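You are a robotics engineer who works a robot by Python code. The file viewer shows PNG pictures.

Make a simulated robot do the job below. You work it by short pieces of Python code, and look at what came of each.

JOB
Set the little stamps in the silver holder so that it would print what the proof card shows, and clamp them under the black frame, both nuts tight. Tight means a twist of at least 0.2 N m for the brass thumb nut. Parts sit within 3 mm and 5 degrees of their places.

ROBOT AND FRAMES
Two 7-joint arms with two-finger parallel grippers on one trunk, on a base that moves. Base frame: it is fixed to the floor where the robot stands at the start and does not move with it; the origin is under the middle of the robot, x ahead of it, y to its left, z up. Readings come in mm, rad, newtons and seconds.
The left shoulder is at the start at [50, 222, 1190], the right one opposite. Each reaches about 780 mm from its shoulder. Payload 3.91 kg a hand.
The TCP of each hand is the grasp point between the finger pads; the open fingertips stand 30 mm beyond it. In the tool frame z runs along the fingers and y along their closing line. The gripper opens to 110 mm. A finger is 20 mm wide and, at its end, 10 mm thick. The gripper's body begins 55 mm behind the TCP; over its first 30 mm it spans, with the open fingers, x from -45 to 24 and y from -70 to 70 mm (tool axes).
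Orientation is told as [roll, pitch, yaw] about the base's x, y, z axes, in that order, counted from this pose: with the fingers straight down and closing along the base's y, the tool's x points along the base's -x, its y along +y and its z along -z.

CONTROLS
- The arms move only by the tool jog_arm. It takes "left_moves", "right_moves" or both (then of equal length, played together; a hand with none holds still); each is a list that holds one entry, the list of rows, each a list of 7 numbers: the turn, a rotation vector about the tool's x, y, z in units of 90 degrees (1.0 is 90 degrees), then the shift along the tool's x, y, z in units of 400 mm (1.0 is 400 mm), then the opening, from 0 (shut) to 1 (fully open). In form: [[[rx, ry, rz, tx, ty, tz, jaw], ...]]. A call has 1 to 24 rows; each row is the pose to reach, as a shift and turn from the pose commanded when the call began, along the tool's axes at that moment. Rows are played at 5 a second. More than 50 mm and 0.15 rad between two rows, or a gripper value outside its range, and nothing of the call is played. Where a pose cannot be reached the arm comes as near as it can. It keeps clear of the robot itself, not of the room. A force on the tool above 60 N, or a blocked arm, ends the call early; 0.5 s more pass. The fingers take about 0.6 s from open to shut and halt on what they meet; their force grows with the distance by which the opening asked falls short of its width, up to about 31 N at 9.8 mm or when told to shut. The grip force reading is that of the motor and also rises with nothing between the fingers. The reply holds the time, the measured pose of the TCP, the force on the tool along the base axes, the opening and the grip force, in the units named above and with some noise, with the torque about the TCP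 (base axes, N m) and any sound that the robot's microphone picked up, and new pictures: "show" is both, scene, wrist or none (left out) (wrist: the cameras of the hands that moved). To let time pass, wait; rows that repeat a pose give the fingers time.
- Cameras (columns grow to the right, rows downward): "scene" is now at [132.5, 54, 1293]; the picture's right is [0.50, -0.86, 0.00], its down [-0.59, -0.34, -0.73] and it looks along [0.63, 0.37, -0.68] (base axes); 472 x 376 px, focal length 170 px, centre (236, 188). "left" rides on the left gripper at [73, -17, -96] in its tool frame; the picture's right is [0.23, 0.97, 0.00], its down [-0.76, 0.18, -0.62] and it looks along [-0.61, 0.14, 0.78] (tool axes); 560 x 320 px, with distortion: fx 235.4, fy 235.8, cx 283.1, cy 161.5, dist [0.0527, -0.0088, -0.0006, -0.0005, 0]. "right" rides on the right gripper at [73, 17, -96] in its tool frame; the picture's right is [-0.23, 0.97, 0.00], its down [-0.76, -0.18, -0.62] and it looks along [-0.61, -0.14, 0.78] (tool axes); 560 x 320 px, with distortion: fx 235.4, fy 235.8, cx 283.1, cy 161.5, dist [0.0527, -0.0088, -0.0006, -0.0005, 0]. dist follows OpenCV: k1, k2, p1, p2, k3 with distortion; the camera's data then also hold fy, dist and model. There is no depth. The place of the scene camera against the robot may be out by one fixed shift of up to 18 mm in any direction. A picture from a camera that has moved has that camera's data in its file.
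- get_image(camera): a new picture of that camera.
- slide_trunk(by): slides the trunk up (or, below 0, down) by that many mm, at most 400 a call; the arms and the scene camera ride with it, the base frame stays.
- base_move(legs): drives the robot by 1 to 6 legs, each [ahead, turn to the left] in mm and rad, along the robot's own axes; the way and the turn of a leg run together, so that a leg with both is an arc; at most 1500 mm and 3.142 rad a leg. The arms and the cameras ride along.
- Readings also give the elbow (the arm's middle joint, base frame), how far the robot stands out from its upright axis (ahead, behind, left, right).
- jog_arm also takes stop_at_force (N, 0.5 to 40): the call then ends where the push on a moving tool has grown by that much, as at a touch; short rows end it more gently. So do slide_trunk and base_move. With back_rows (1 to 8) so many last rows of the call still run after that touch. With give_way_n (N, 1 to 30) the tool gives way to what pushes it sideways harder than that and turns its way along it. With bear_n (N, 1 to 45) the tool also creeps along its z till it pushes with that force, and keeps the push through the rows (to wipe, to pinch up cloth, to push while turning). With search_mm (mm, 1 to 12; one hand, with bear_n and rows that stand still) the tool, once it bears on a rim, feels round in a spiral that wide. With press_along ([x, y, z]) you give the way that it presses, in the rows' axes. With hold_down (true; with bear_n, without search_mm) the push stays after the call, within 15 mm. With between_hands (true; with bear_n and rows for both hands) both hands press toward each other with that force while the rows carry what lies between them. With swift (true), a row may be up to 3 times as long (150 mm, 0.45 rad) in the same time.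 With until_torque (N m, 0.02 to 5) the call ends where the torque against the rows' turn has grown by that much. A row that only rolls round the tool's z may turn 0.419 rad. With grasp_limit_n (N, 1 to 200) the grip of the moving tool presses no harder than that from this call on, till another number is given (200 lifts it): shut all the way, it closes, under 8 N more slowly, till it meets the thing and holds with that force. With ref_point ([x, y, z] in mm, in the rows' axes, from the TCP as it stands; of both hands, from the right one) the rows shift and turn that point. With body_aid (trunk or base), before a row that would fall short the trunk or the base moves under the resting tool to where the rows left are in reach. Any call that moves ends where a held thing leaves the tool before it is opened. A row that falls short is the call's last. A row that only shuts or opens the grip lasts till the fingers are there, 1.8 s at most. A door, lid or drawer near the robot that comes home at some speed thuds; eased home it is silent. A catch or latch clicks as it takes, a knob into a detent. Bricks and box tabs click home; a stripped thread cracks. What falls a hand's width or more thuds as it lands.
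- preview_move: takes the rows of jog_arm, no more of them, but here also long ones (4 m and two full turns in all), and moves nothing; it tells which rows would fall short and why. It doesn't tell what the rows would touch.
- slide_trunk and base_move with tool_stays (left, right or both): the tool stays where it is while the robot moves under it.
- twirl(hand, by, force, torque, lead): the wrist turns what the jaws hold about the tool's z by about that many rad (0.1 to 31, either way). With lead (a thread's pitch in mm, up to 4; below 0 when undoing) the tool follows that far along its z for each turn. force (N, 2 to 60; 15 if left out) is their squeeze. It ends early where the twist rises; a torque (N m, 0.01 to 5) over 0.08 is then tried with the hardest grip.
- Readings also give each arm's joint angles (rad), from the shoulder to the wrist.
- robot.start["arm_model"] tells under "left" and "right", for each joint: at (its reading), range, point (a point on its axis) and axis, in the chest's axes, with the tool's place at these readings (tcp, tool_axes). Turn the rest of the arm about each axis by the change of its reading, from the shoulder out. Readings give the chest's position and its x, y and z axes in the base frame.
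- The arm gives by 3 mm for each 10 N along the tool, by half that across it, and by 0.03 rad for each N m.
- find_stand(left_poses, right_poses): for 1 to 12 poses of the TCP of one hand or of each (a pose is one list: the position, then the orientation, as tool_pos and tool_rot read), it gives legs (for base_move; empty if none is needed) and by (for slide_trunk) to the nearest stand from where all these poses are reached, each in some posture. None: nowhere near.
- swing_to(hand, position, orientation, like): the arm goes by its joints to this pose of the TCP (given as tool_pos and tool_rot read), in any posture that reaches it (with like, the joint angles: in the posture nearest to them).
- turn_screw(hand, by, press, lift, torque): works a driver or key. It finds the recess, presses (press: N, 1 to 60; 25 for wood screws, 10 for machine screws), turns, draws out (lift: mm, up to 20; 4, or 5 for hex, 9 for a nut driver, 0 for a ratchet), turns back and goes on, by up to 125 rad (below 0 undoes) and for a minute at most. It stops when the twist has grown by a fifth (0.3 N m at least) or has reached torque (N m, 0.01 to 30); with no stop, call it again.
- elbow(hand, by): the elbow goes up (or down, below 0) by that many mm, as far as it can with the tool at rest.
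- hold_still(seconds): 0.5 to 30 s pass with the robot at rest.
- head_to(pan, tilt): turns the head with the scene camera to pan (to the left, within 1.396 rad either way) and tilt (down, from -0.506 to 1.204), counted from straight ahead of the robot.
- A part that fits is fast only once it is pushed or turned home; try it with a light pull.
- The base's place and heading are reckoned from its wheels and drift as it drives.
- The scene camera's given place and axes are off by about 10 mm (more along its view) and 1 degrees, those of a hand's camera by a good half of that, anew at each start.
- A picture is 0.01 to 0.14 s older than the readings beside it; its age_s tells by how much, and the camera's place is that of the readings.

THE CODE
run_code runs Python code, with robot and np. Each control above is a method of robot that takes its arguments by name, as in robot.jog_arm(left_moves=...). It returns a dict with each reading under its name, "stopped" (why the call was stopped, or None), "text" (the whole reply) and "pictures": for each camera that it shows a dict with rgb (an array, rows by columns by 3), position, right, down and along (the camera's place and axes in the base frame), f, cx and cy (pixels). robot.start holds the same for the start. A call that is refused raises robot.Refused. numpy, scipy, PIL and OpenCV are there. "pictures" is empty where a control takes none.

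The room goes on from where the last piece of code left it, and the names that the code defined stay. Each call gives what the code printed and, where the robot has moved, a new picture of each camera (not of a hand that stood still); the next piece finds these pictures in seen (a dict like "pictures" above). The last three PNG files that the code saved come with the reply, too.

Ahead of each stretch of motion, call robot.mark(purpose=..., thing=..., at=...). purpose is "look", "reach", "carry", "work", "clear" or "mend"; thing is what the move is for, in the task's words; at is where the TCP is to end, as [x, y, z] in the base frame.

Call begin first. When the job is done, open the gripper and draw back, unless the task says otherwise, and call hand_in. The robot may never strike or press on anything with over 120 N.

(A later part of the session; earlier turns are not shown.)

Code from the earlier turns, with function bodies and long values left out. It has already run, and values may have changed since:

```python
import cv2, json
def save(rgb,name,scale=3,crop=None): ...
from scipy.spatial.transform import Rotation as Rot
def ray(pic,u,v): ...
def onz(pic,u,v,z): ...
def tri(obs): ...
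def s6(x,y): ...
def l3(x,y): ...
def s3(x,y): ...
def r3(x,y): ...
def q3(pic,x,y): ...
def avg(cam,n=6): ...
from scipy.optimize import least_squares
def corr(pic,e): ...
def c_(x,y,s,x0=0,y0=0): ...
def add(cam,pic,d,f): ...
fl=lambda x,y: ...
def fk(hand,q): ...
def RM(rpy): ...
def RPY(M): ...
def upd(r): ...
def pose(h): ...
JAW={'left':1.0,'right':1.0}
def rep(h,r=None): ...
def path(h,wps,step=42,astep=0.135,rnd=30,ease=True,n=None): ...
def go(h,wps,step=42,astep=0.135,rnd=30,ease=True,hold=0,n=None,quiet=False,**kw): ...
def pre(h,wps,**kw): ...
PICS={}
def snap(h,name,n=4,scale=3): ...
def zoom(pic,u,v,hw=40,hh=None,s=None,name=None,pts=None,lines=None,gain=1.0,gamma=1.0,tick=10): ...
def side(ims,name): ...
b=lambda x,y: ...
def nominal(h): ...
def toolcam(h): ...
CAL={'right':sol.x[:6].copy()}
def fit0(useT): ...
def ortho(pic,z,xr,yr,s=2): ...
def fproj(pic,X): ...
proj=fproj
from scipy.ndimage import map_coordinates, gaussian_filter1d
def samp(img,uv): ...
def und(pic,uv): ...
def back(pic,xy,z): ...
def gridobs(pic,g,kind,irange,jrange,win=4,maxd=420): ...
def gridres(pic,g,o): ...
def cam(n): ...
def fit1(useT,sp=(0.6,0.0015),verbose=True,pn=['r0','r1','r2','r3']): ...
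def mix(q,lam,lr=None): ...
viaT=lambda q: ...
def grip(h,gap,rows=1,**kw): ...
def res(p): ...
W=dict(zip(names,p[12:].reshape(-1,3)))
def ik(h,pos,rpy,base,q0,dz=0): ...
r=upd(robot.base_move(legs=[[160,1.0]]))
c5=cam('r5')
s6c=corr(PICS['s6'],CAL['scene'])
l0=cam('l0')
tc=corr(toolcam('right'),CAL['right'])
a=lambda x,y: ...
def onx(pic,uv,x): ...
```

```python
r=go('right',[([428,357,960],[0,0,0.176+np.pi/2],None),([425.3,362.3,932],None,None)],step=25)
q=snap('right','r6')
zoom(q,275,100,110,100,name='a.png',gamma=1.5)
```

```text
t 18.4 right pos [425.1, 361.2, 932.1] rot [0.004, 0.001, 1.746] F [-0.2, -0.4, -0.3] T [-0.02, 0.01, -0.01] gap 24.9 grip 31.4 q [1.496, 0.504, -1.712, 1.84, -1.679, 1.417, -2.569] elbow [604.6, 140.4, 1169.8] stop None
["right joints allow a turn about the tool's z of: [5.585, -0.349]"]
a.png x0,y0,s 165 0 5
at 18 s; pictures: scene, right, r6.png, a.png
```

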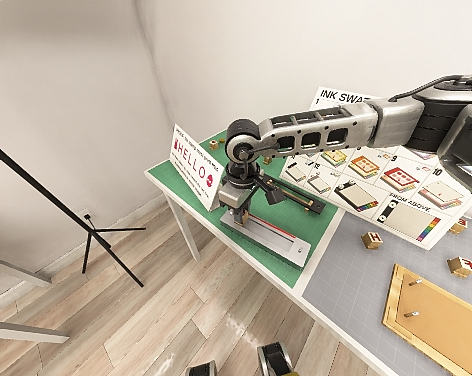

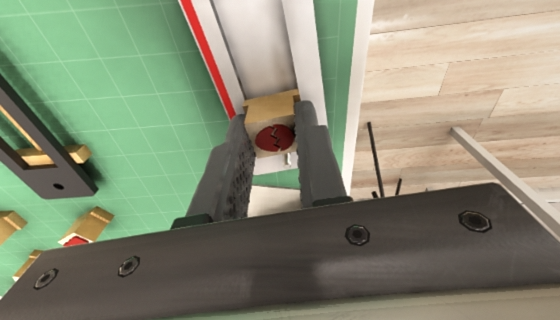

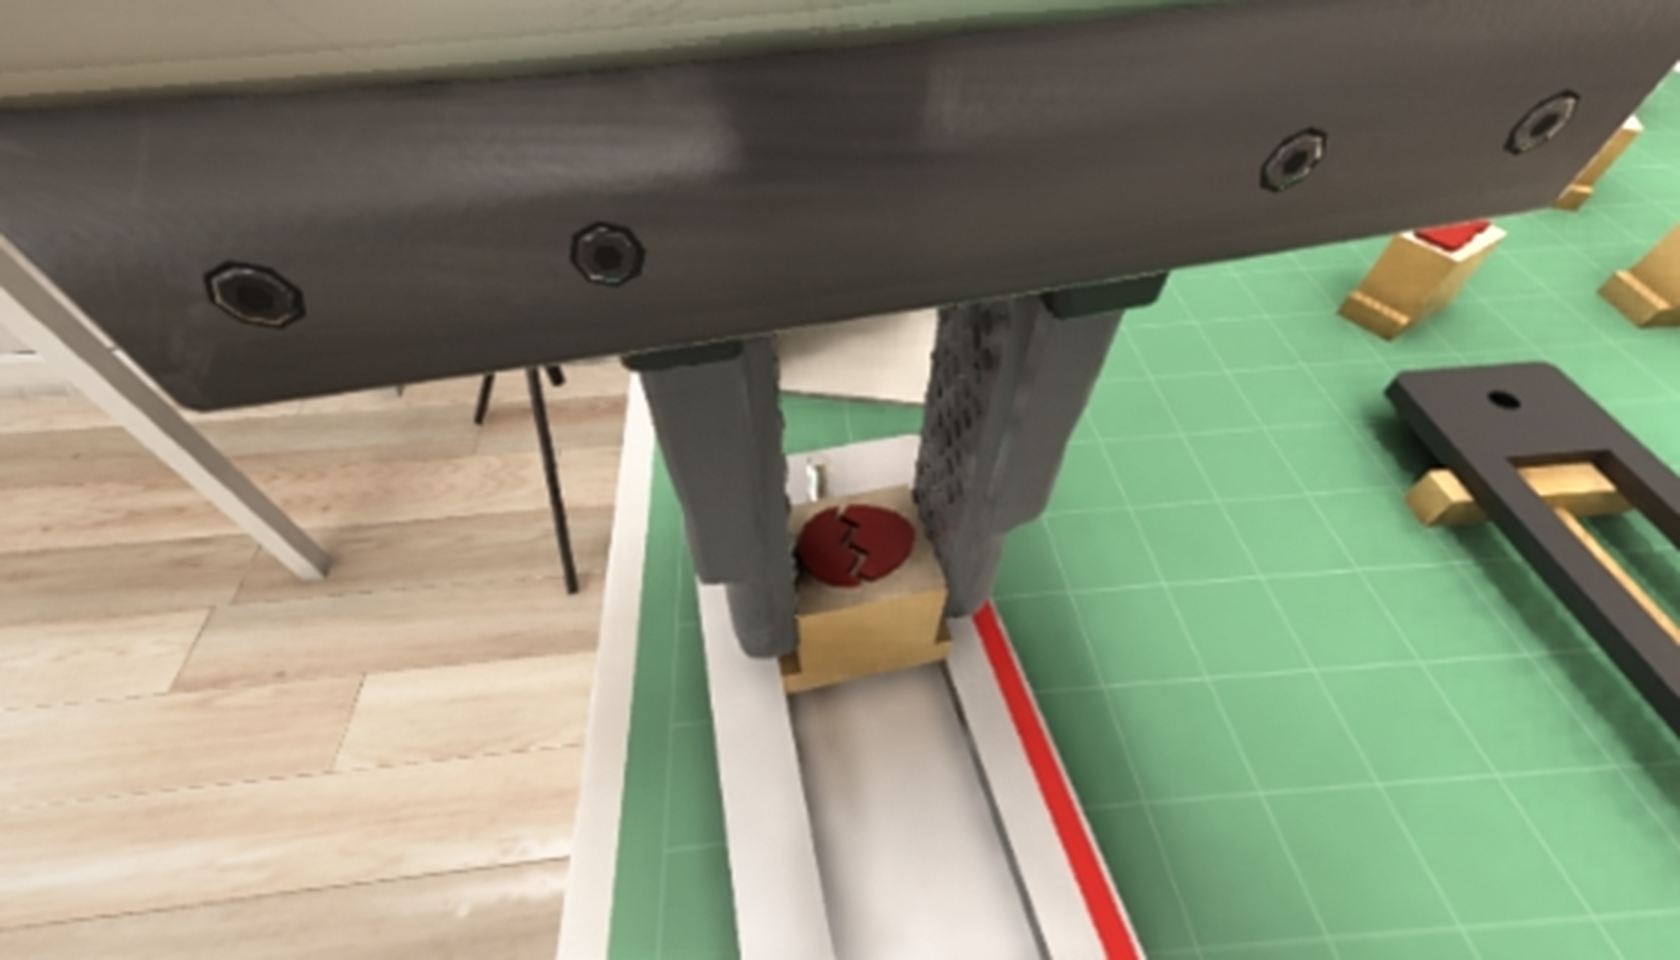

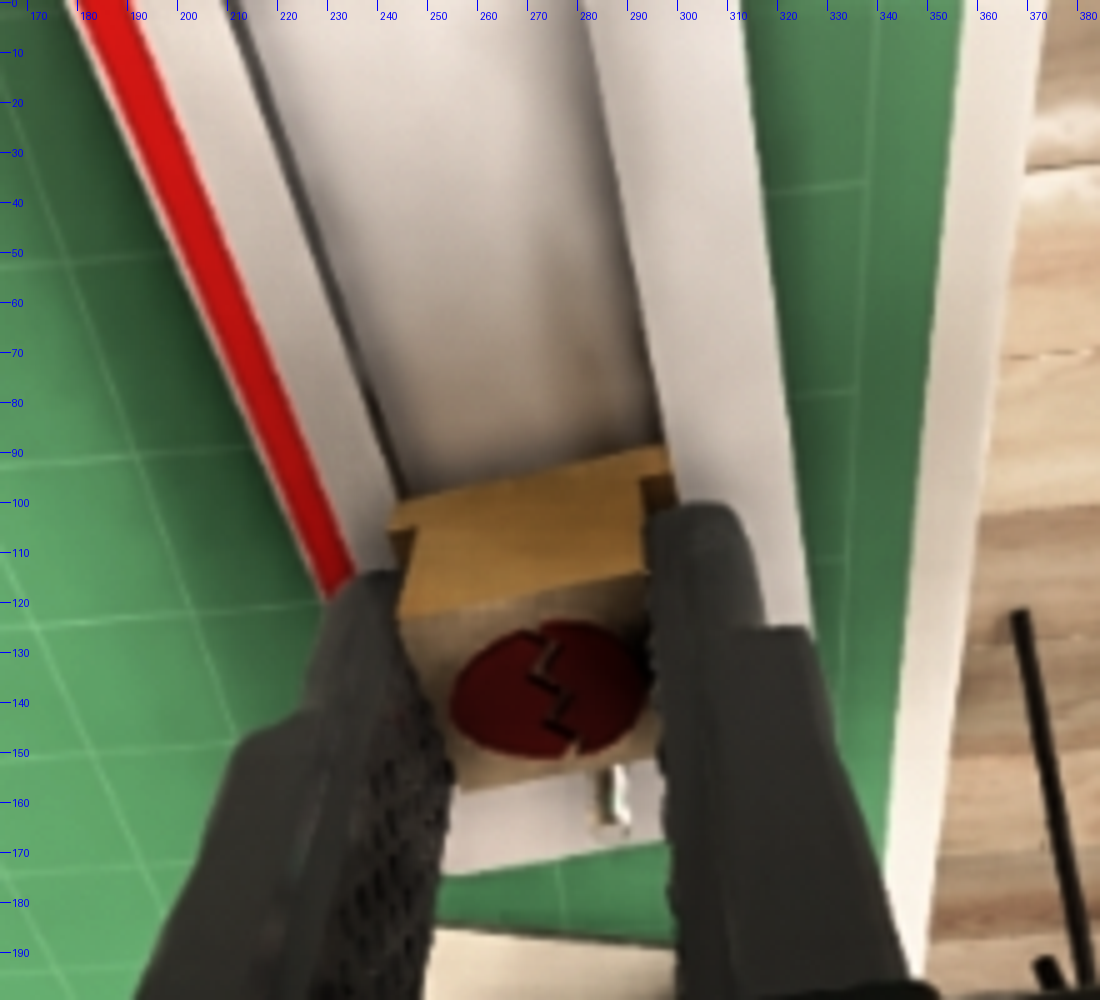

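```python
import itertools
def box(xr,yr,zr): return np.array(list(itertools.product(xr,yr,zr)),float)
def tcam(h): return corr(toolcam(h),CAL[h])
def fill(m,uv): cv2.fillConvexPoly(m,cv2.convexHull(np.round(np.clip(uv,-3000,3000)).astype(np.int32)),1)
def gmask(n,held=(),world=()):
    q=PICS[n]; h=q['cam']; tc=tcam(h); g=q['gap']/2; m=np.zeros((320,560),np.uint8)
    for s in(-1,1):
        fill(m,proj(tc,box((-10.5,10.5),(s*g,s*(g+13)),(5,30.5)))); fill(m,proj(tc,box((-11,11),(s*g,s*(g+18)),(-55,13))))
    poly=np.array([(0,270),(40,248),(495,180),(560,190),(560,320),(0,320)]) if h=='right' else np.array([(0,205),(95,190),(475,244),(560,320),(0,320)])
    cv2.fillPoly(m,[poly.astype(np.int32)],1)
    for b in held: fill(m,proj(tc,b))
    for b in world: fill(m,proj(cam(n),b))
    return cv2.dilate(m,np.ones((5,5),np.uint8))
def edgeobs(pic,A,B,N,w,mask=None,win=2.5,thr=4,ds=3.0):
    """edge A-B; N: 3D direction in which channel w rises (w None: any colour change)"""
    A,B,N=map(np.array,(A,B,N)); uv=proj(pic,[A,B]); n=int(np.clip(np.linalg.norm(uv[1]-uv[0])/ds,2,90))
    X=A+(B-A)*((np.arange(n)+.5)/n)[:,None]; u=proj(pic,X); t=proj(pic,X+(B-A)*1e-3)-u; t/=np.linalg.norm(t,axis=1)[:,None]
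    nn=np.stack([-t[:,1],t[:,0]],1); nn*=np.sign(((proj(pic,X+N*0.1)-u)*nn).sum(1))[:,None]
    ts=np.arange(-win-1,win+1.01,0.2); out=[]; img=pic['rgb'].astype(float)
    for ui,ni,ti in zip(u,nn,t):
        p=(ui+ts[:,None,None]*ni+np.array([-1,0,1])[None,:,None]*ti).reshape(-1,2)
        if p.min()<0 or p[:,0].max()>img.shape[1]-1 or p[:,1].max()>img.shape[0]-1: continue
        if mask is not None and mask[int(round(ui[1])),int(round(ui[0]))]: continue
        s=np.stack([map_coordinates(img[...,c],[p[:,1],p[:,0]],order=1) for c in range(3)],1).reshape(len(ts),3,3).mean(1)
        d=gaussian_filter1d(s,2.5,axis=0,order=1,mode='nearest')/0.2
        g=np.linalg.norm(d,axis=1)/1.73 if w is None else d@np.array(w)
        k=5+g[5:-5].argmax()
        if g[k]<thr or g[k]<g[k-1] or g[k]<g[k+1]: continue
        out.append(ui+ni*(ts[k]+0.1*(g[k-1]-g[k+1])/(g[k-1]-2*g[k]+g[k+1]-1e-9)))
    return np.array(out).reshape(-1,2)
def lineres(pic,A,B,xy):
    n=np.cross(A-pic['position'],B-pic['position']); l=np.array([n@pic['right'],n@pic['down'],n@pic['along']])
    return 235*(xy@l[:2]+l[2])/np.hypot(l[0],l[1])
LUM=np.ones(3)/3
def hax(H): return np.array([np.cos(H[2]),np.sin(H[2]),0]),np.array([-np.sin(H[2]),np.cos(H[2]),0])
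def hp(H,u,v,dz=0): U,V=hax(H); return np.array([H[0],H[1],H[3]+dz])+U*u+V*v
def hsegs(H,D):
    pw,pl,ow,ol,r0=D; U,V=hax(H); f=lambda u,v:hp(H,u,v); NG=[.5,0,.5]
    return [(f(pw,-pl+2),f(pw,pl-2),U,LUM),(f(-pw,-pl+2),f(-pw,pl-2),-U,LUM),(f(-pw+2,pl),f(pw-2,pl),V,LUM),(f(-pw+2,-pl),f(pw-2,-pl),-V,LUM),
            (f(-ow,-ol+6),f(-ow,ol-6),U,NG),(f(ow,pl+2),f(ow,ol-6),-U,NG),(f(ow,-pl-2),f(ow,-ol+6),-U,NG),(f(-ow+6,ol),f(ow-6,ol),-V,NG),(f(-ow+6,-ol),f(ow-6,-ol),V,NG),(f(r0,-pl+4),f(r0,pl-4),-U,[0,.5,.5])]
def toolpose(c,h):
    tc=tcam(h); M=np.stack([c['right'],c['down'],c['along']],1)@np.stack([tc['right'],tc['down'],tc['along']],1).T
    return c['position']-M@tc['position'],M
def fitholder(names,masks,H,D,sH=(5,5,.05,3),sD=(1,.3,1,2,1),sp=(0.4,0.001),wins=(4,2,1.5),show=True):
    C0={n:cam(n) for n in names}; p=np.r_[H,D,np.zeros(6*len(names))]; p0=p.copy(); sg=np.r_[sH,sD,np.tile([sp[0]]*3+[sp[1]]*3,len(names))]
    cs=lambda p:{n:corr(C0[n],p[9+6*i:15+6*i]) for i,n in enumerate(names)}
    for win in wins:
        C=cs(p); O=[]
        for n in names:
            for k,(A,B,N,w) in enumerate(hsegs(p[:4],p[4:9])):
                uv=edgeobs(C[n],A,B,N,w,masks[n],win)
                if len(uv): O.append((n,k,und(C[n],uv),uv))
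        def res(p):
            C=cs(p); S=hsegs(p[:4],p[4:9])
            return np.concatenate([lineres(C[n],S[k][0],S[k][1],xy)/0.3 for n,k,xy,_ in O]+[(p-p0)/sg])
        p=least_squares(res,p,x_scale=sg,loss='soft_l1').x
    C=cs(p); S=hsegs(p[:4],p[4:9])
    if show:
        print('H',p[:4].round(4).tolist(),'D',p[4:9]); print([(n,k,len(xy),round(float(np.median(lineres(C[n],S[k][0],S[k][1],xy))),2)) for n,k,xy,_ in O])
    return p[:4],p[4:9],C
def inholder(H,X): U,V=hax(H); d=np.array(X)-hp(H,0,0); return np.array([d@U,d@V,d[...,2]]).T
held=[box((-12,12),(-13,13),(12,44)),box((-12,12),(-17,17),(36,44))]
MK={n:gmask(n,held) for n in ['r5','r6']}
H,D,C=fitholder(['r5','r6'],MK,[436.5,299,0.176,882],[17.4,79,32,115,26.3])
tp,tM=toolpose(C['r6'],'right'); print(inholder(H,tp),inholder(H,tp+tM@[0,0,44]),RPY(tM)-[0,0,H[2]+np.pi/2])
m=PICS['r6']['rgb'].copy(); m[MK['r6']>0]//=2
zoom(dict(rgb=m),275,100,110,100,name='a.png',lines=[proj(C['r6'],np.linspace(A,B,20)) for A,B,_,_ in hsegs(H,D)])
```

```text
H [436.1549, 300.6781, 0.1736, 882.9685] D [ 17.251  79.     32.004 115.262  26.063]
[('r5', 0, 31, 0.11), ('r5', 1, 42, -0.12), ('r5', 4, 53, 0.05), ('r5', 9, 31, -0.04), ('r6', 0, 28, -0.06), ('r6', 1, 24, 0.13), ('r6', 4, 23, -0.08), ('r6', 7, 11, 0.01), ('r6', 9, 36, 0.03)]
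[-0.208 62.057 48.757] [-0.334 62.005  4.757] [0.003 0.001 0.002]
a.png x0,y0,s 165 0 5
at 18 s; pictures: a.png
```

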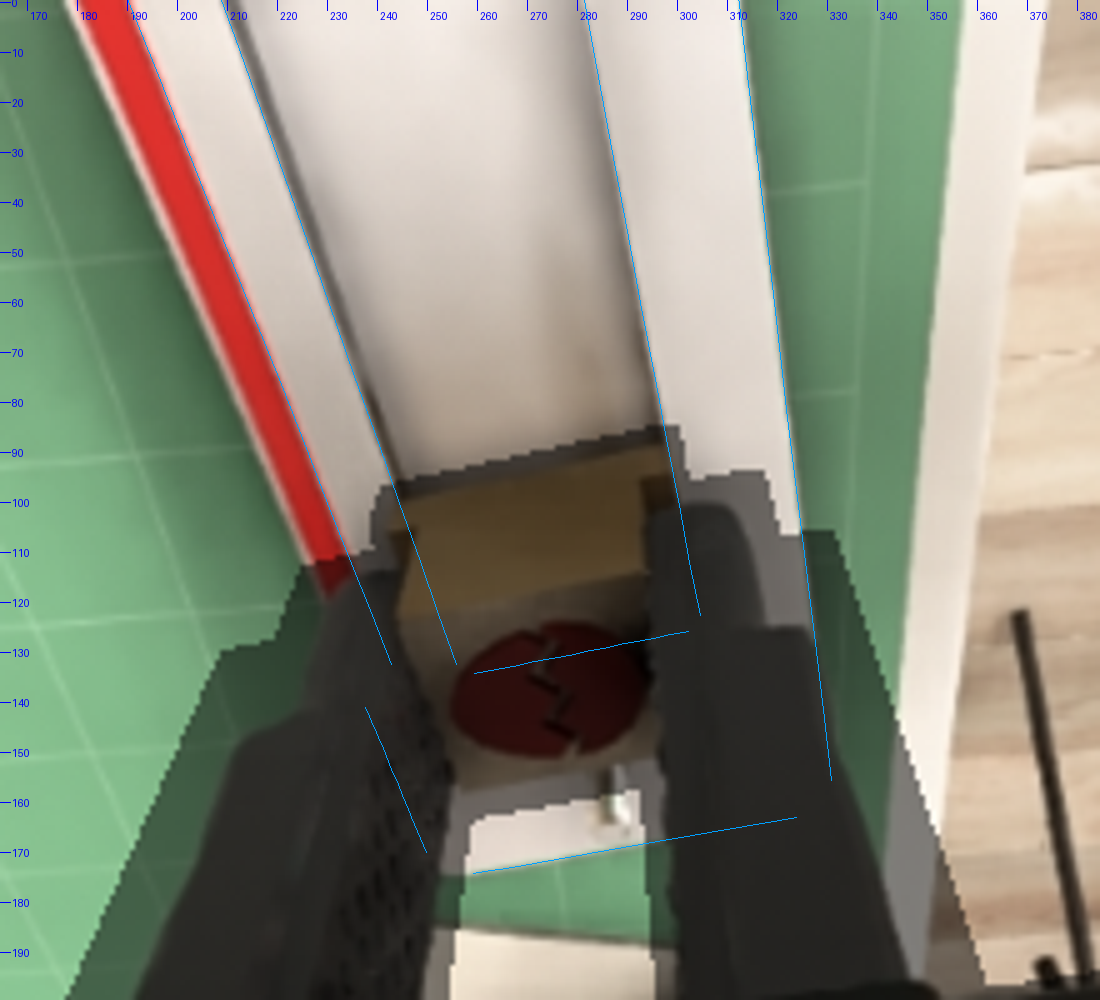

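```python
def rel(h,ds,gap=None,rots=None,quiet=False,**kw):
    """ds: world shifts from the present aim, one per row"""
    p0,M0=pose(h); rows=[]
    for i,d in enumerate(ds):
        g=gap[i] if isinstance(gap,(list,tuple)) else gap
        rv=np.zeros(3) if rots is None else M0.T@np.array(rots[i])/(np.pi/2)
        rows.append([float(x) for x in [*rv,*(M0.T@np.array(d,float)/400),JAW[h] if g is None else g/110]])
    r=upd(robot.jog_arm(**{h+'_moves':[rows]},**kw)); JAW[h]=rows[-1][6]
    if not quiet: rep(h)
    extra=[l for l in r['text'].split('\n') if not l.startswith(('t:','left_','right_','trunk','robot x','stands','chest','head')) and 'joints allow' not in l]
    if extra: print(extra)
    return r
Z=np.array([0,0,1.]); U,V=hax(H)
r=rel('right',[U*0.3-Z*d for d in (2,4,6,8,10,12,13,14,15)],stop_at_force=5)
print(inholder(H,pose('right')[0]))
q=snap('right','r7'); MK['r7']=gmask('r7',held)
H,D,C=fitholder(['r5','r6','r7'],MK,H,D,show=False); print(H,D)
tp,tM=toolpose(C['r7'],'right'); print(inholder(H,tp+tM@[0,0,44]),RPY(tM)-[0,0,H[2]+np.pi/2])
zoom(q,272,120,45,40,name='a.png')
```

```text
t 20.7 right pos [424.9, 362.8, 920.7] rot [0.002, 0.001, 1.746] F [-0.2, 0.1, 0.6] T [-0.02, -0.02, 0.01] gap 24.9 grip 30.5 q [1.475, 0.499, -1.724, 1.826, -1.703, 1.398, -2.574] elbow [604.9, 140.0, 1161.8] stop stopped in row 9 (right hand): the force on the tool changed by as much as was asked; the commanded pose now lies on the row's line, as far along as the tool got
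["stopped in row 9 (right hand): the force on the tool changed by as much as was asked; the commanded pose now lies on the row's line, as far along as the tool got"]
[-0.355 63.132 37.731]
[435.951 301.114   0.173 882.032] [ 17.302  79.     32.178 115.337  26.169]
[ 0.337 62.29  -6.467] [0.002 0.001 0.002]
a.png x0,y0,s 227 80 12
at 21 s; pictures: scene, right, r7.png, a.png
```

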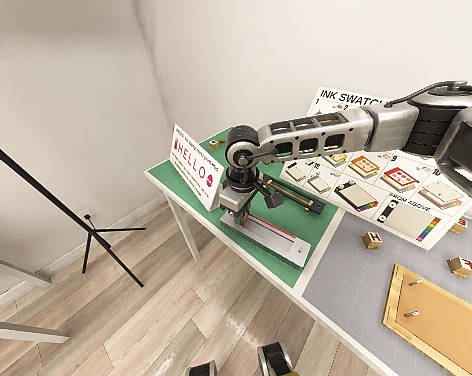

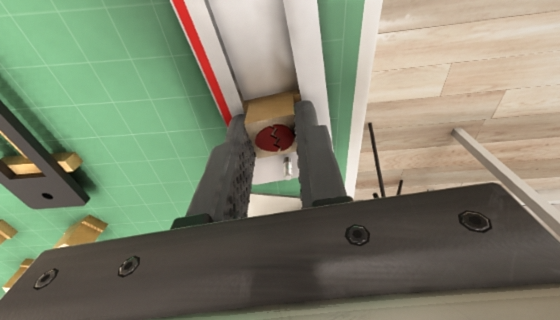

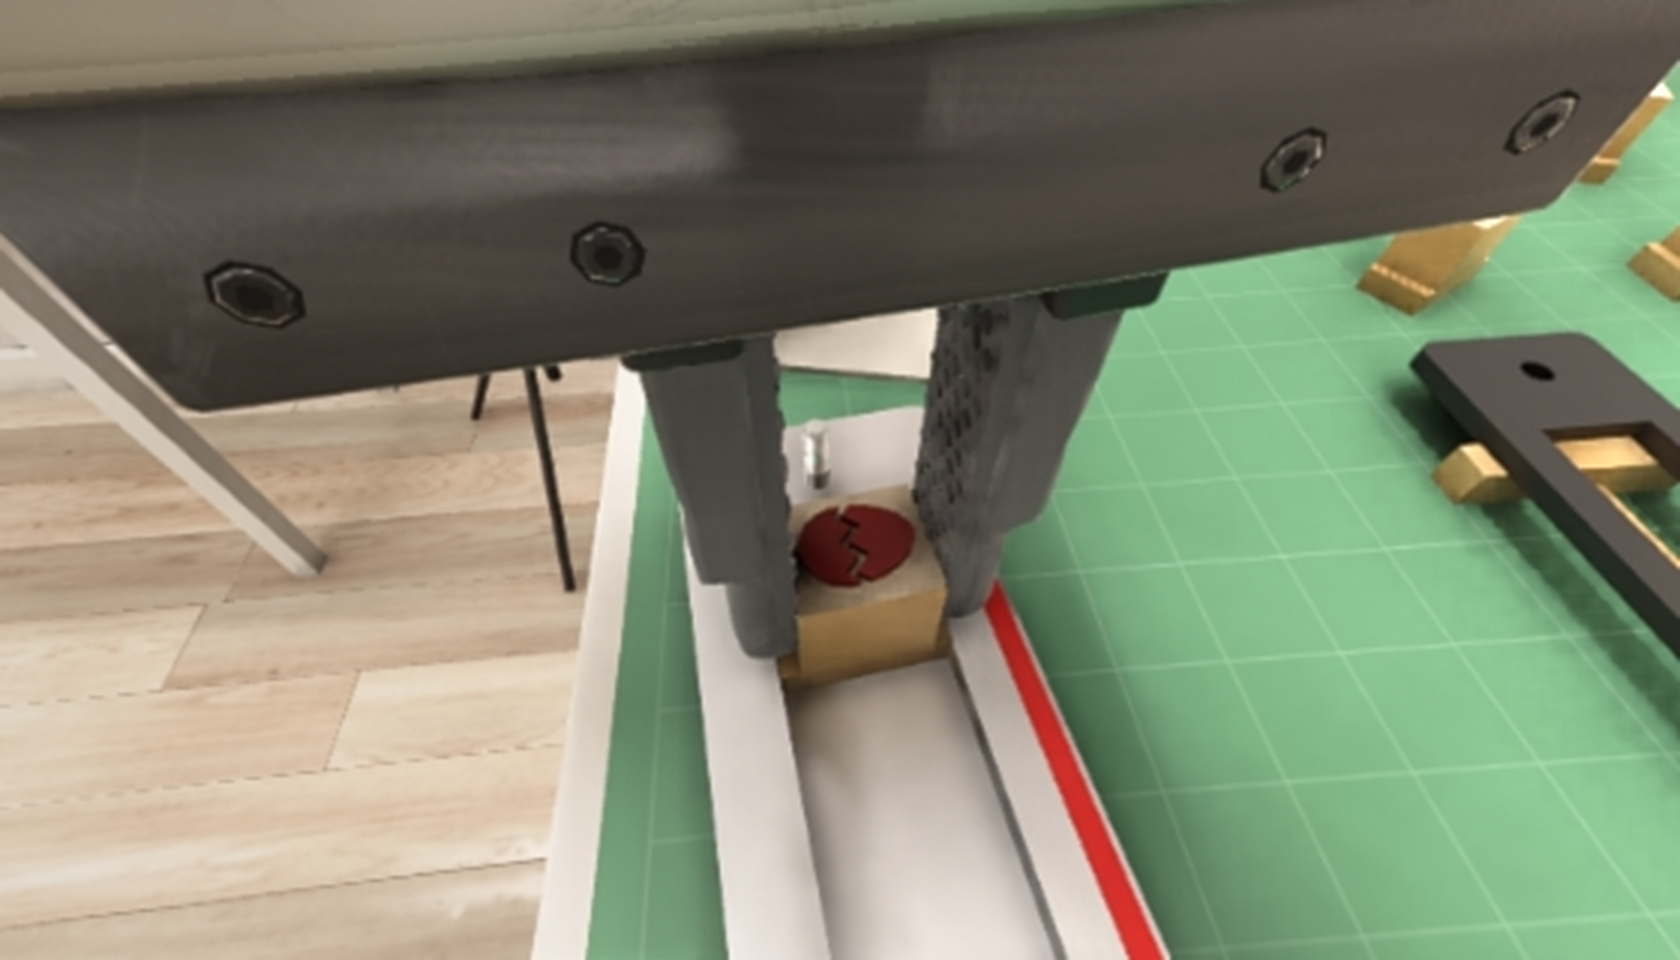

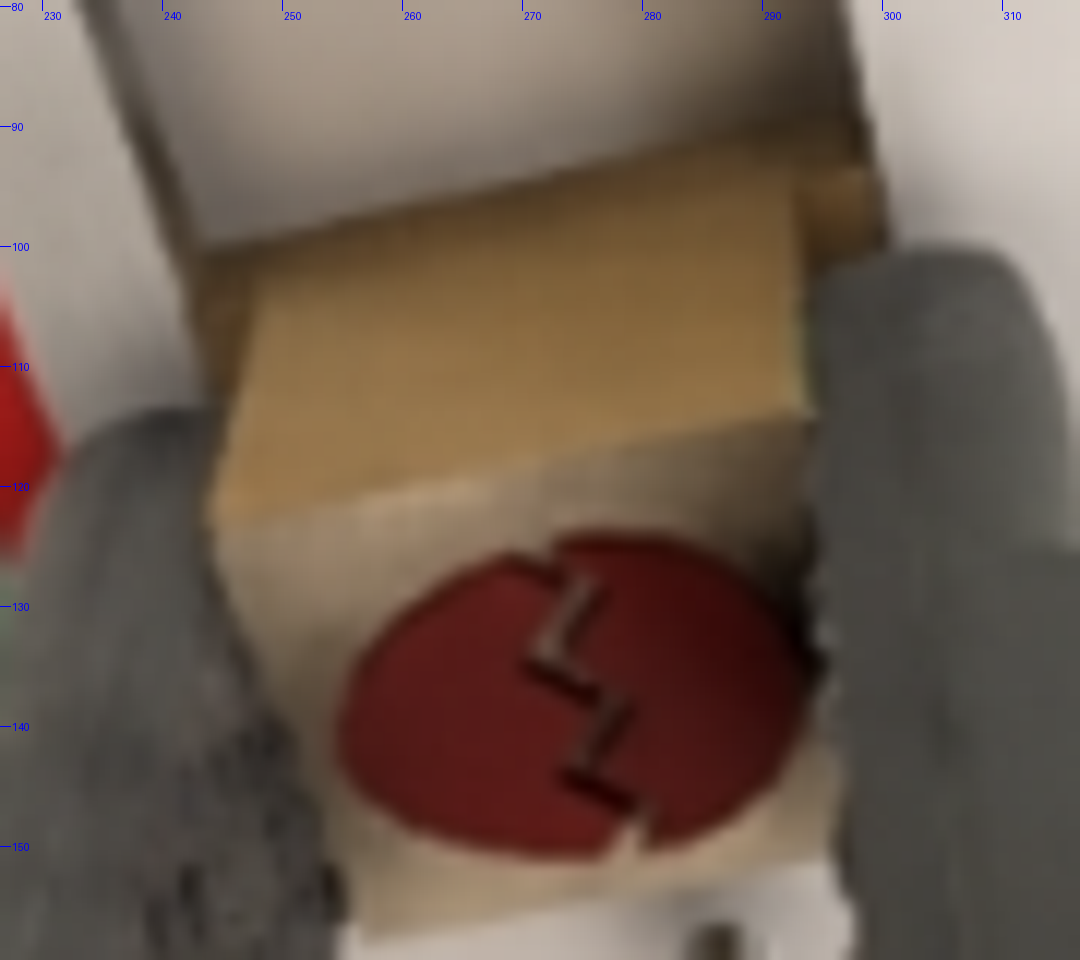

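```python
r=rel('right',[V*d for d in (1,2,3,4,5)],stop_at_force=3)
print(inholder(H,pose('right')[0]))
q=snap('right','r8'); MK['r8']=gmask('r8',held)
H1,D1,C=fitholder(['r5','r6','r7','r8'],MK,H,D,show=False); print(H1,D1)
tp,tM=toolpose(C['r8'],'right'); print(inholder(H1,tp+tM@[0,0,44]),RPY(tM)-[0,0,H1[2]+np.pi/2])
print('pocket corner',inholder(H1,onz(C['r5'],*c_(511,711,6,245,0),H1[3])))
zoom(q,272,120,45,40,name='a.png')
# H stamp place in the present frame
s6c=corr(PICS['s6'],CAL['scene']); print('H',onz(s6c,*c_(1124,709,3),891.5),'E',onz(s6c,461,221,891.5),'ibr',onz(s6c,*c_(1286,751,3),860.3))
zoom(PICS['r1'],467,104,30,25,name='b.png')
```

```text
t 22.5 right pos [425.4, 364.9, 921.1] rot [0.002, 0.001, 1.746] F [0.0, -1.6, 0.5] T [-0.07, 0.02, -0.03] gap 24.9 grip 31.0 q [1.475, 0.49, -1.723, 1.812, -1.7, 1.4, -2.578] elbow [602.5, 142.1, 1159.1] stop stopped in row 5 (right hand): the force on the tool changed by as much as was asked; the commanded pose now lies on the row's line, as far along as the tool got
["stopped in row 5 (right hand): the force on the tool changed by as much as was asked; the commanded pose now lies on the row's line, as far along as the tool got"]
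[ 0.601 64.65  39.068]
[436.136 300.802   0.173 882.719] [ 17.241  79.     32.093 115.282  26.089]
[ 0.358 65.442 -6.782] [0.003 0.002 0.002]
pocket corner [-17.258  76.727   0.   ]
a.png x0,y0,s 227 80 12
H [608.29   87.473 891.5  ] E [809.034 -64.021 891.5  ] ibr [687.282 -27.897 860.3  ]
b.png x0,y0,s 437 79 20
at 23 s; pictures: scene, r8.png, a.png, b.png
```

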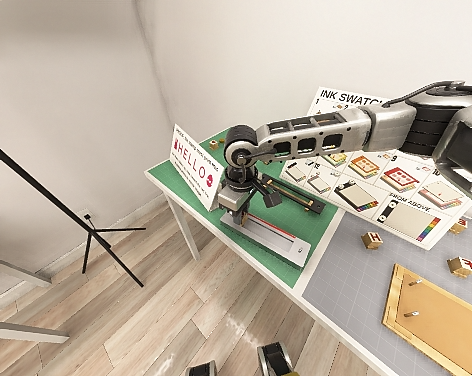

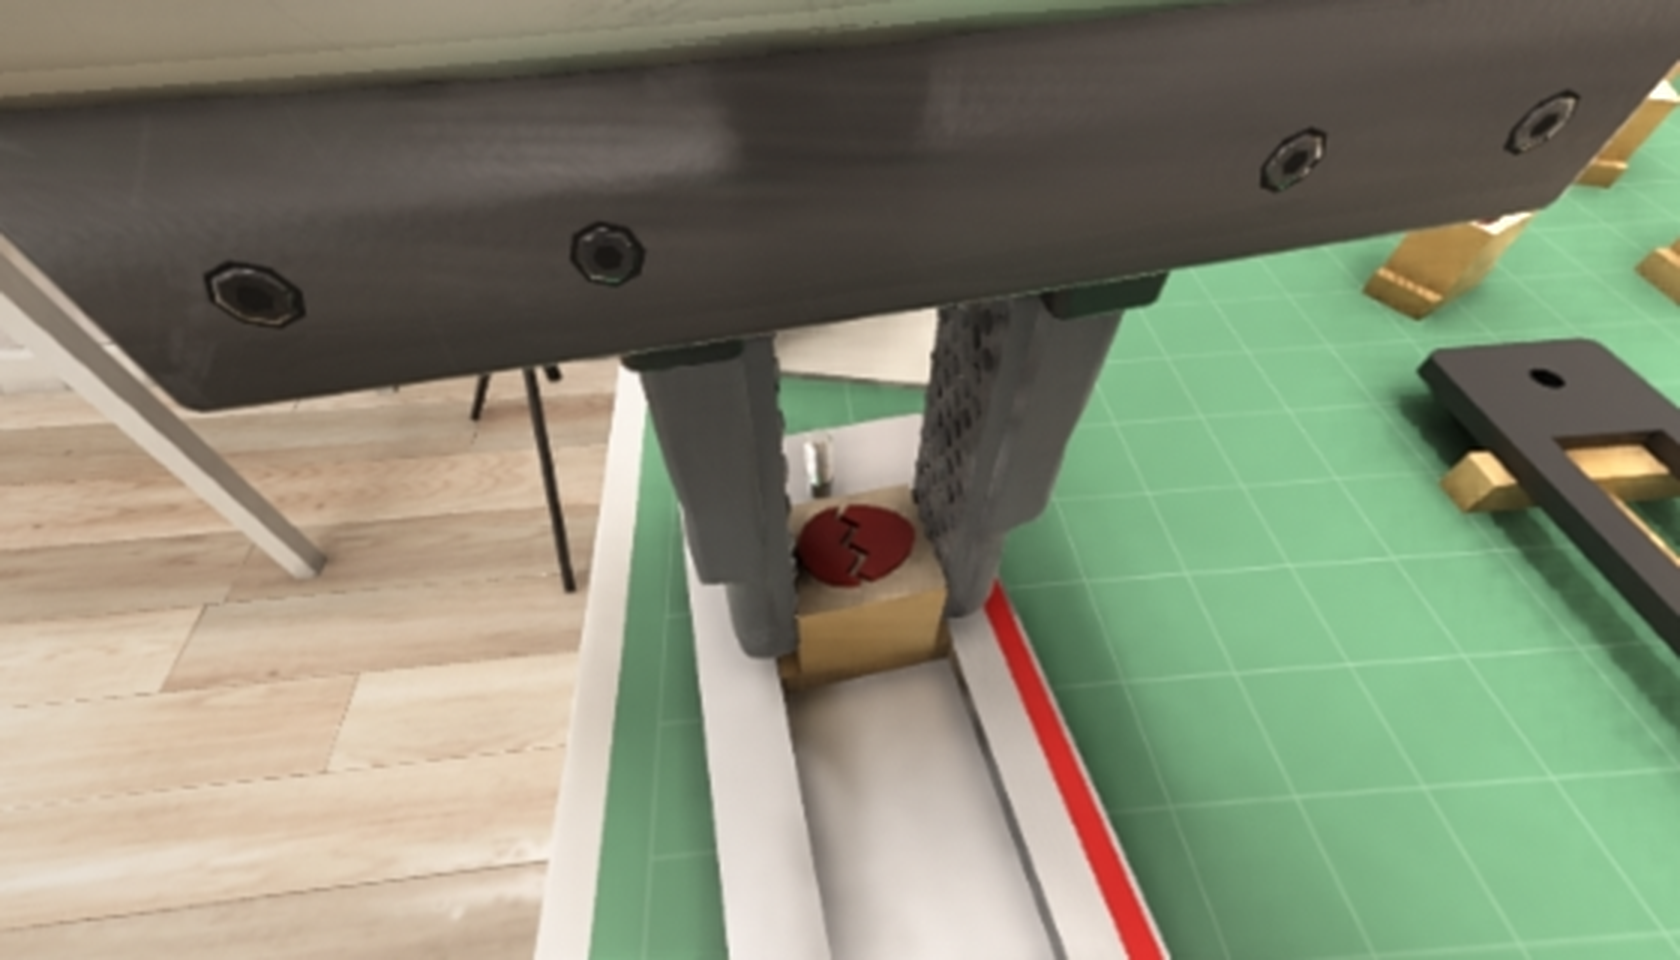

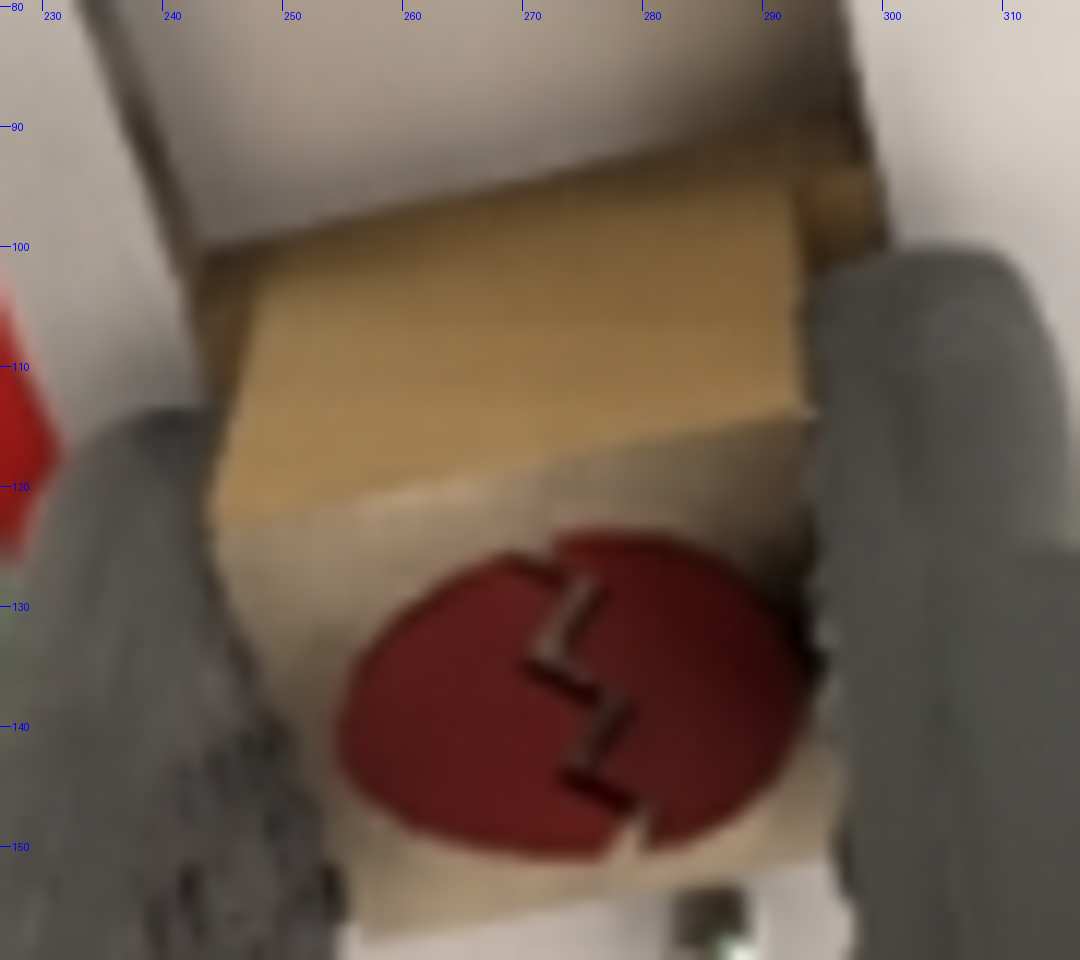

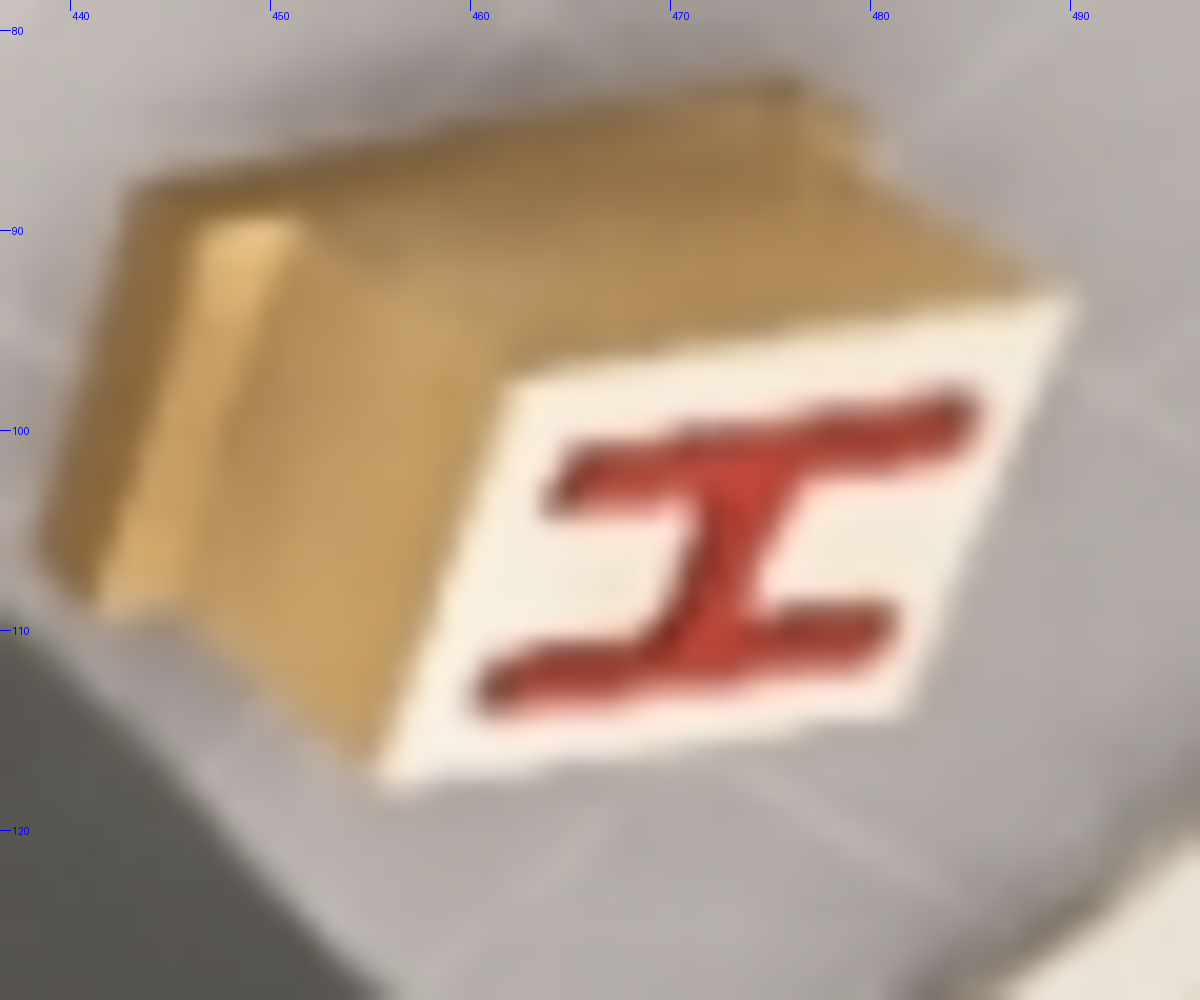

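```python
H,D=H1,D1
def boxpts(xr,yr,zr,st=8):
    ax=[np.linspace(a,b,max(2,int(abs(b-a)/st)+1)) for a,b in(xr,yr,zr)]
    return np.array(list(itertools.product(*ax)))
def handpts(h,gap=50,fingers=True):
    s=1 if h=='right' else -1; t,Rc=nominal(h)
    P=[boxpts((-45,24),(-70,70),(-55,-85)),boxpts((-45,26),(-66,66),(-85,-112)),boxpts((-23,23),(-23,23),(-32,4))@Rc.T+t]
    if fingers:
        for k in(-1,1): P+=[boxpts((-10,10),(k*gap/2,k*(gap/2+11)),(10,30),5),boxpts((-10,10),(k*gap/2,k*(gap/2+18)),(-55,10),5)]
    th=np.linspace(0,2*np.pi,24)
    for z in np.arange(-112,-235,-10): P.append(np.stack([46*np.cos(th),46*np.sin(th),z+0*th],1))
    return np.concatenate(P)
def quad(a,b,c,n=60):
    a,b,c=map(np.array,(a,b,c)); s=np.linspace(0,1,n); return (a+s[:,None,None]*(b-a)+s[None,:,None]*(c-a)).reshape(-1,3)
from scipy.spatial import cKDTree
c5=cam('r5'); ibl=onz(c5,*fl(1370,544),860.3); ibr=onz(s6c,*c_(1286,751,3),860.3); print(ibl,ibr)
lean=W['itr']-W['ibr']; POST=cKDTree(quad(ibr,ibl,ibr+lean,120))
def clear(h,wps,tree,**kw):
    p0,M0=pose(h); out=[]
    for r in path(h,wps,**kw):
        M=M0@Rot.from_rotvec(np.array(r[:3])*np.pi/2).as_matrix(); p=p0+M0@np.array(r[3:6])*400
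        out.append(int(tree.query(handpts(h,r[6]*110)@M.T+p)[0].min()))
    return out
q=PICS['r5']; zoom(PICS['s6'],285,150,60,70,name='a.png',pts=proj(s6c,handpts('right',25)[::3]@q['tM'].T+q['tp']))
wp=[([425,365,975],[0,0,1.6],40),([570,150,1010],[0,0,-0.3],None),([700,-90,1000],[0,0.3,-1.2],46),([806,-105,960],[0,0.58,-1.48],None)]
print(clear('right',wp,POST))
pre('right',wp+[([808,-72,902],None,None),([790,-110,970],None,None),([660,-60,980],None,None),([560,200,980],None,None),([441,268,960],[0,0.58,-1.4],None),([441,268,918],None,None)],n=24)
c1=cam('r1'); a=lambda x,y:c_(x,y,20,437,79)
X=np.array([onz(c1,*a(*uv),890.3) for uv in[(507,376),(1082,288),(910,715),(372,797)]]); print(X,np.linalg.norm(X-np.roll(X,1,0),axis=1),np.arctan2(*(X[1]-X[0]+X[2]-X[3])[1::-1]))
zoom(PICS['r5'],130,205,60,32,name='b.png')
```

```text
[666.119 397.629 860.3  ] [687.282 -27.897 860.3  ]
a.png x0,y0,s 225 80 7
[216, 223, 217, 209, 200, 192, 186, 181, 177, 175, 172, 168, 164, 158, 148, 137, 120, 99, 79, 60, 43, 39, 36, 38, 36, 41, 49]
24 right hand would fall short: row 14 (row 14: joint 7 at its end (1 is at the shoulder); short by 48.0 mm and 4.381 rad; another posture of the arm reaches the last pose; with body_aid the robot looks for a place from which the rows are in reach)
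[[587.676  97.227 890.3  ]
 [608.225 114.762 890.3  ]
 [624.916  96.159 890.3  ]
 [604.706  78.36  890.3  ]] [25.417 27.013 24.994 26.931] 0.7142265677910026
b.png x0,y0,s 70 173 11
at 23 s; pictures: scene, a.png, b.png
```

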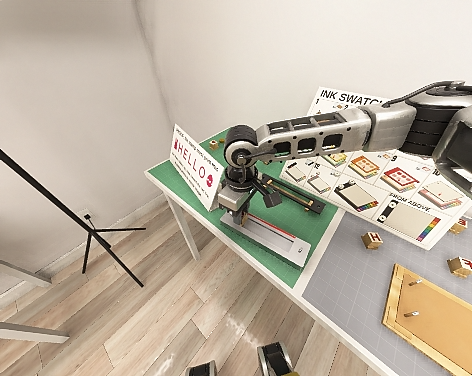

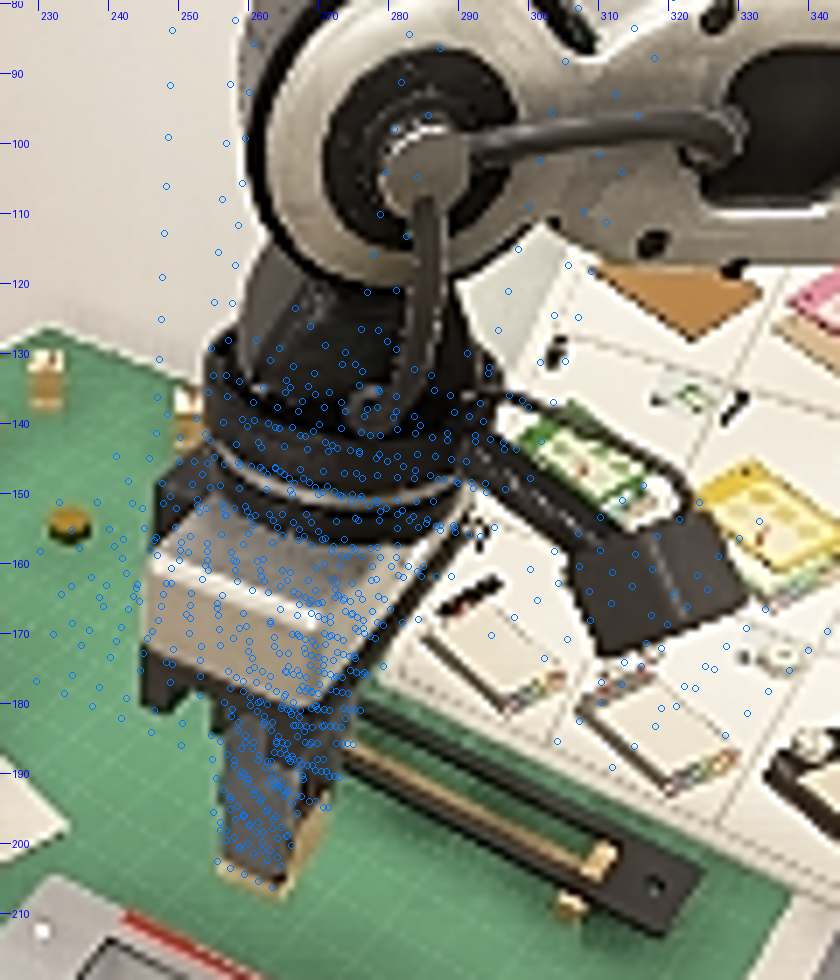

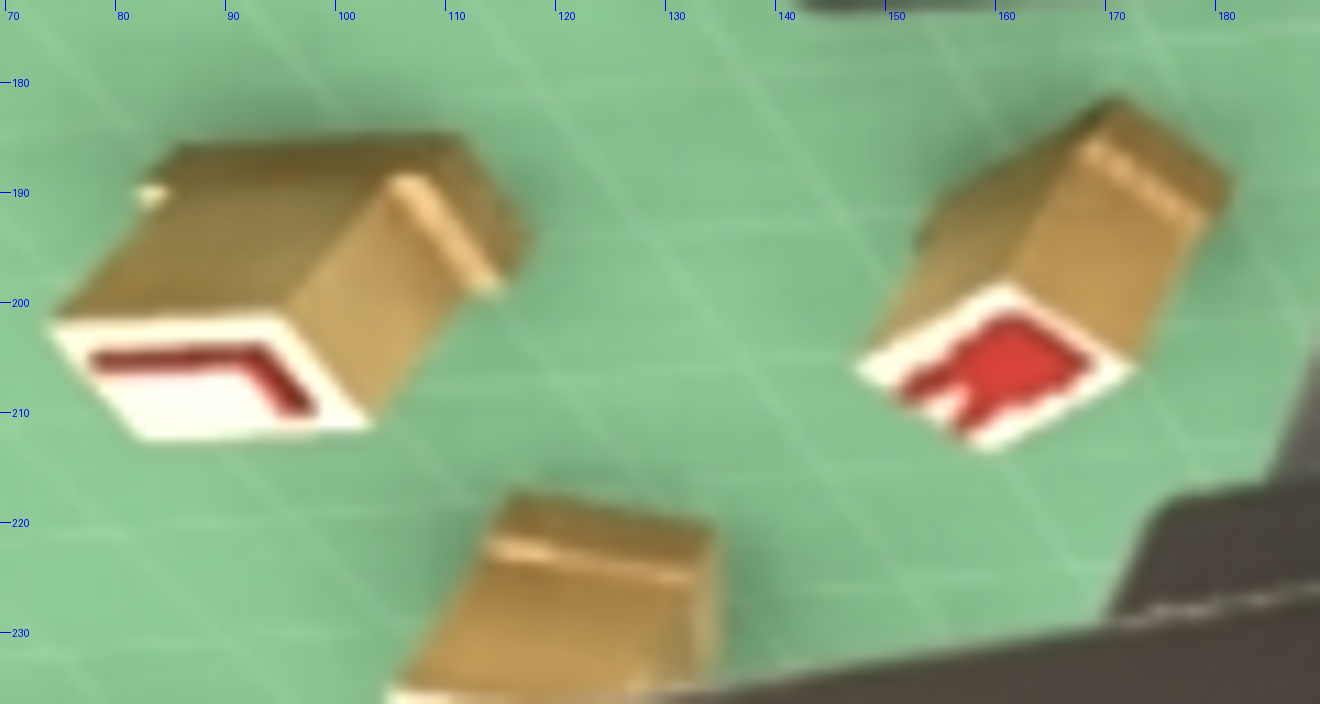

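```python
path0=path
def path(*a,**k):
    rows=path0(*a,**k); prev=np.zeros(3)
    for r in rows:
        v=np.array(r[:3]); n=np.linalg.norm(v)
        if n>1:
            w=v*(n-4)/n
            if np.linalg.norm(w-prev)<np.linalg.norm(v-prev): v=w
        r[:3]=[float(x) for x in v]; prev=v
    return rows
pre('right',wp+[([808,-72,902],None,None),([790,-110,970],None,None),([660,-60,980],None,None),([560,200,980],None,None),([441,268,960],[0,0.58,-1.4],None),([441,268,918],None,None)],n=24)
a=lambda x,y:c_(x,y,11,70,173)
def rect(c,uvs,z=890.3):
    X=np.array([onz(c,*uv,z) for uv in uvs]); print(X.mean(0),np.linalg.norm(X-np.roll(X,-1,0),axis=1),np.arctan2(*(X[1]-X[0]+X[2]-X[3])[1::-1]).round(3)); return X
rect(c5,[a(*u) for u in[(280,314),(42,321),(142,443),(378,427)]])
rect(c5,[a(*u) for u in[(1005,280),(848,368),(985,455),(1140,368)]])
X=np.array([onz(c5,*a(*u),860.3) for u in[(510,490),(718,526)]]); print(X,np.linalg.norm(X[0]-X[1]))
```

```text
24 every row is in reach
[710.625 481.237 890.3  ] [25.966 21.806 27.817 20.277] -0.006
[622.411 486.961 890.3  ] [27.277 19.629 27.92  19.1  ] 0.534
[[722.015 540.523 860.3  ]
 [697.837 550.895 860.3  ]] 26.30941131537443
at 23 s; pictures: scene
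```

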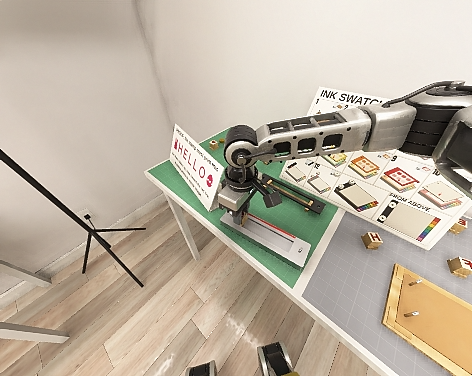

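```python
robot.mark(purpose="clear",thing="egg stamp",at=[425,365,965])
rel('right',[Z*0,Z*12,Z*44],gap=38)
robot.mark(purpose="reach",thing="E stamp",at=[809,-72,902])
wp=[([565,160,1005],[0,0,-0.1],42),([695,-85,1000],[0,0.33,-1.05],46),([806,-112,962],[0,0.55,-1.42],None)]
rows=path('right',wp,astep=0.147,ease=False); print(len(rows),clear('right',wp,POST,astep=0.147,ease=False))
assert len(rows)<=24 and min(clear('right',wp,POST,astep=0.147,ease=False))>22
r=go('right',wp,astep=0.147,ease=False)
q=snap('right','r9')
```

```text
t 23.8 right pos [424.4, 366.6, 963.9] rot [0.002, 0.001, 1.746] F [-0.2, -0.3, -0.7] T [-0.03, -0.01, -0.02] gap 38.1 grip 0.1 q [1.548, 0.501, -1.665, 1.84, -1.616, 1.475, -2.574] elbow [604.8, 144.2, 1179.7] stop None
23 [216, 207, 197, 188, 180, 174, 169, 166, 164, 160, 156, 152, 139, 123, 100, 78, 57, 38, 36, 34, 38, 36, 51]
t 28.9 right pos [804.9, -114.1, 964.4] rot [0.003, 0.55, -1.418] F [-0.2, -0.6, -0.7] T [-0.02, -0.02, 0.0] gap 46.9 grip 0.0 q [1.796, 1.927, -1.901, 1.11, -1.033, 1.44, -1.632] elbow [536.2, -239.0, 1166.1] stop None
["right joints allow a turn about the tool's z of: [4.887, -1.396]"]
at 29 s; pictures: scene, right, r9.png
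```

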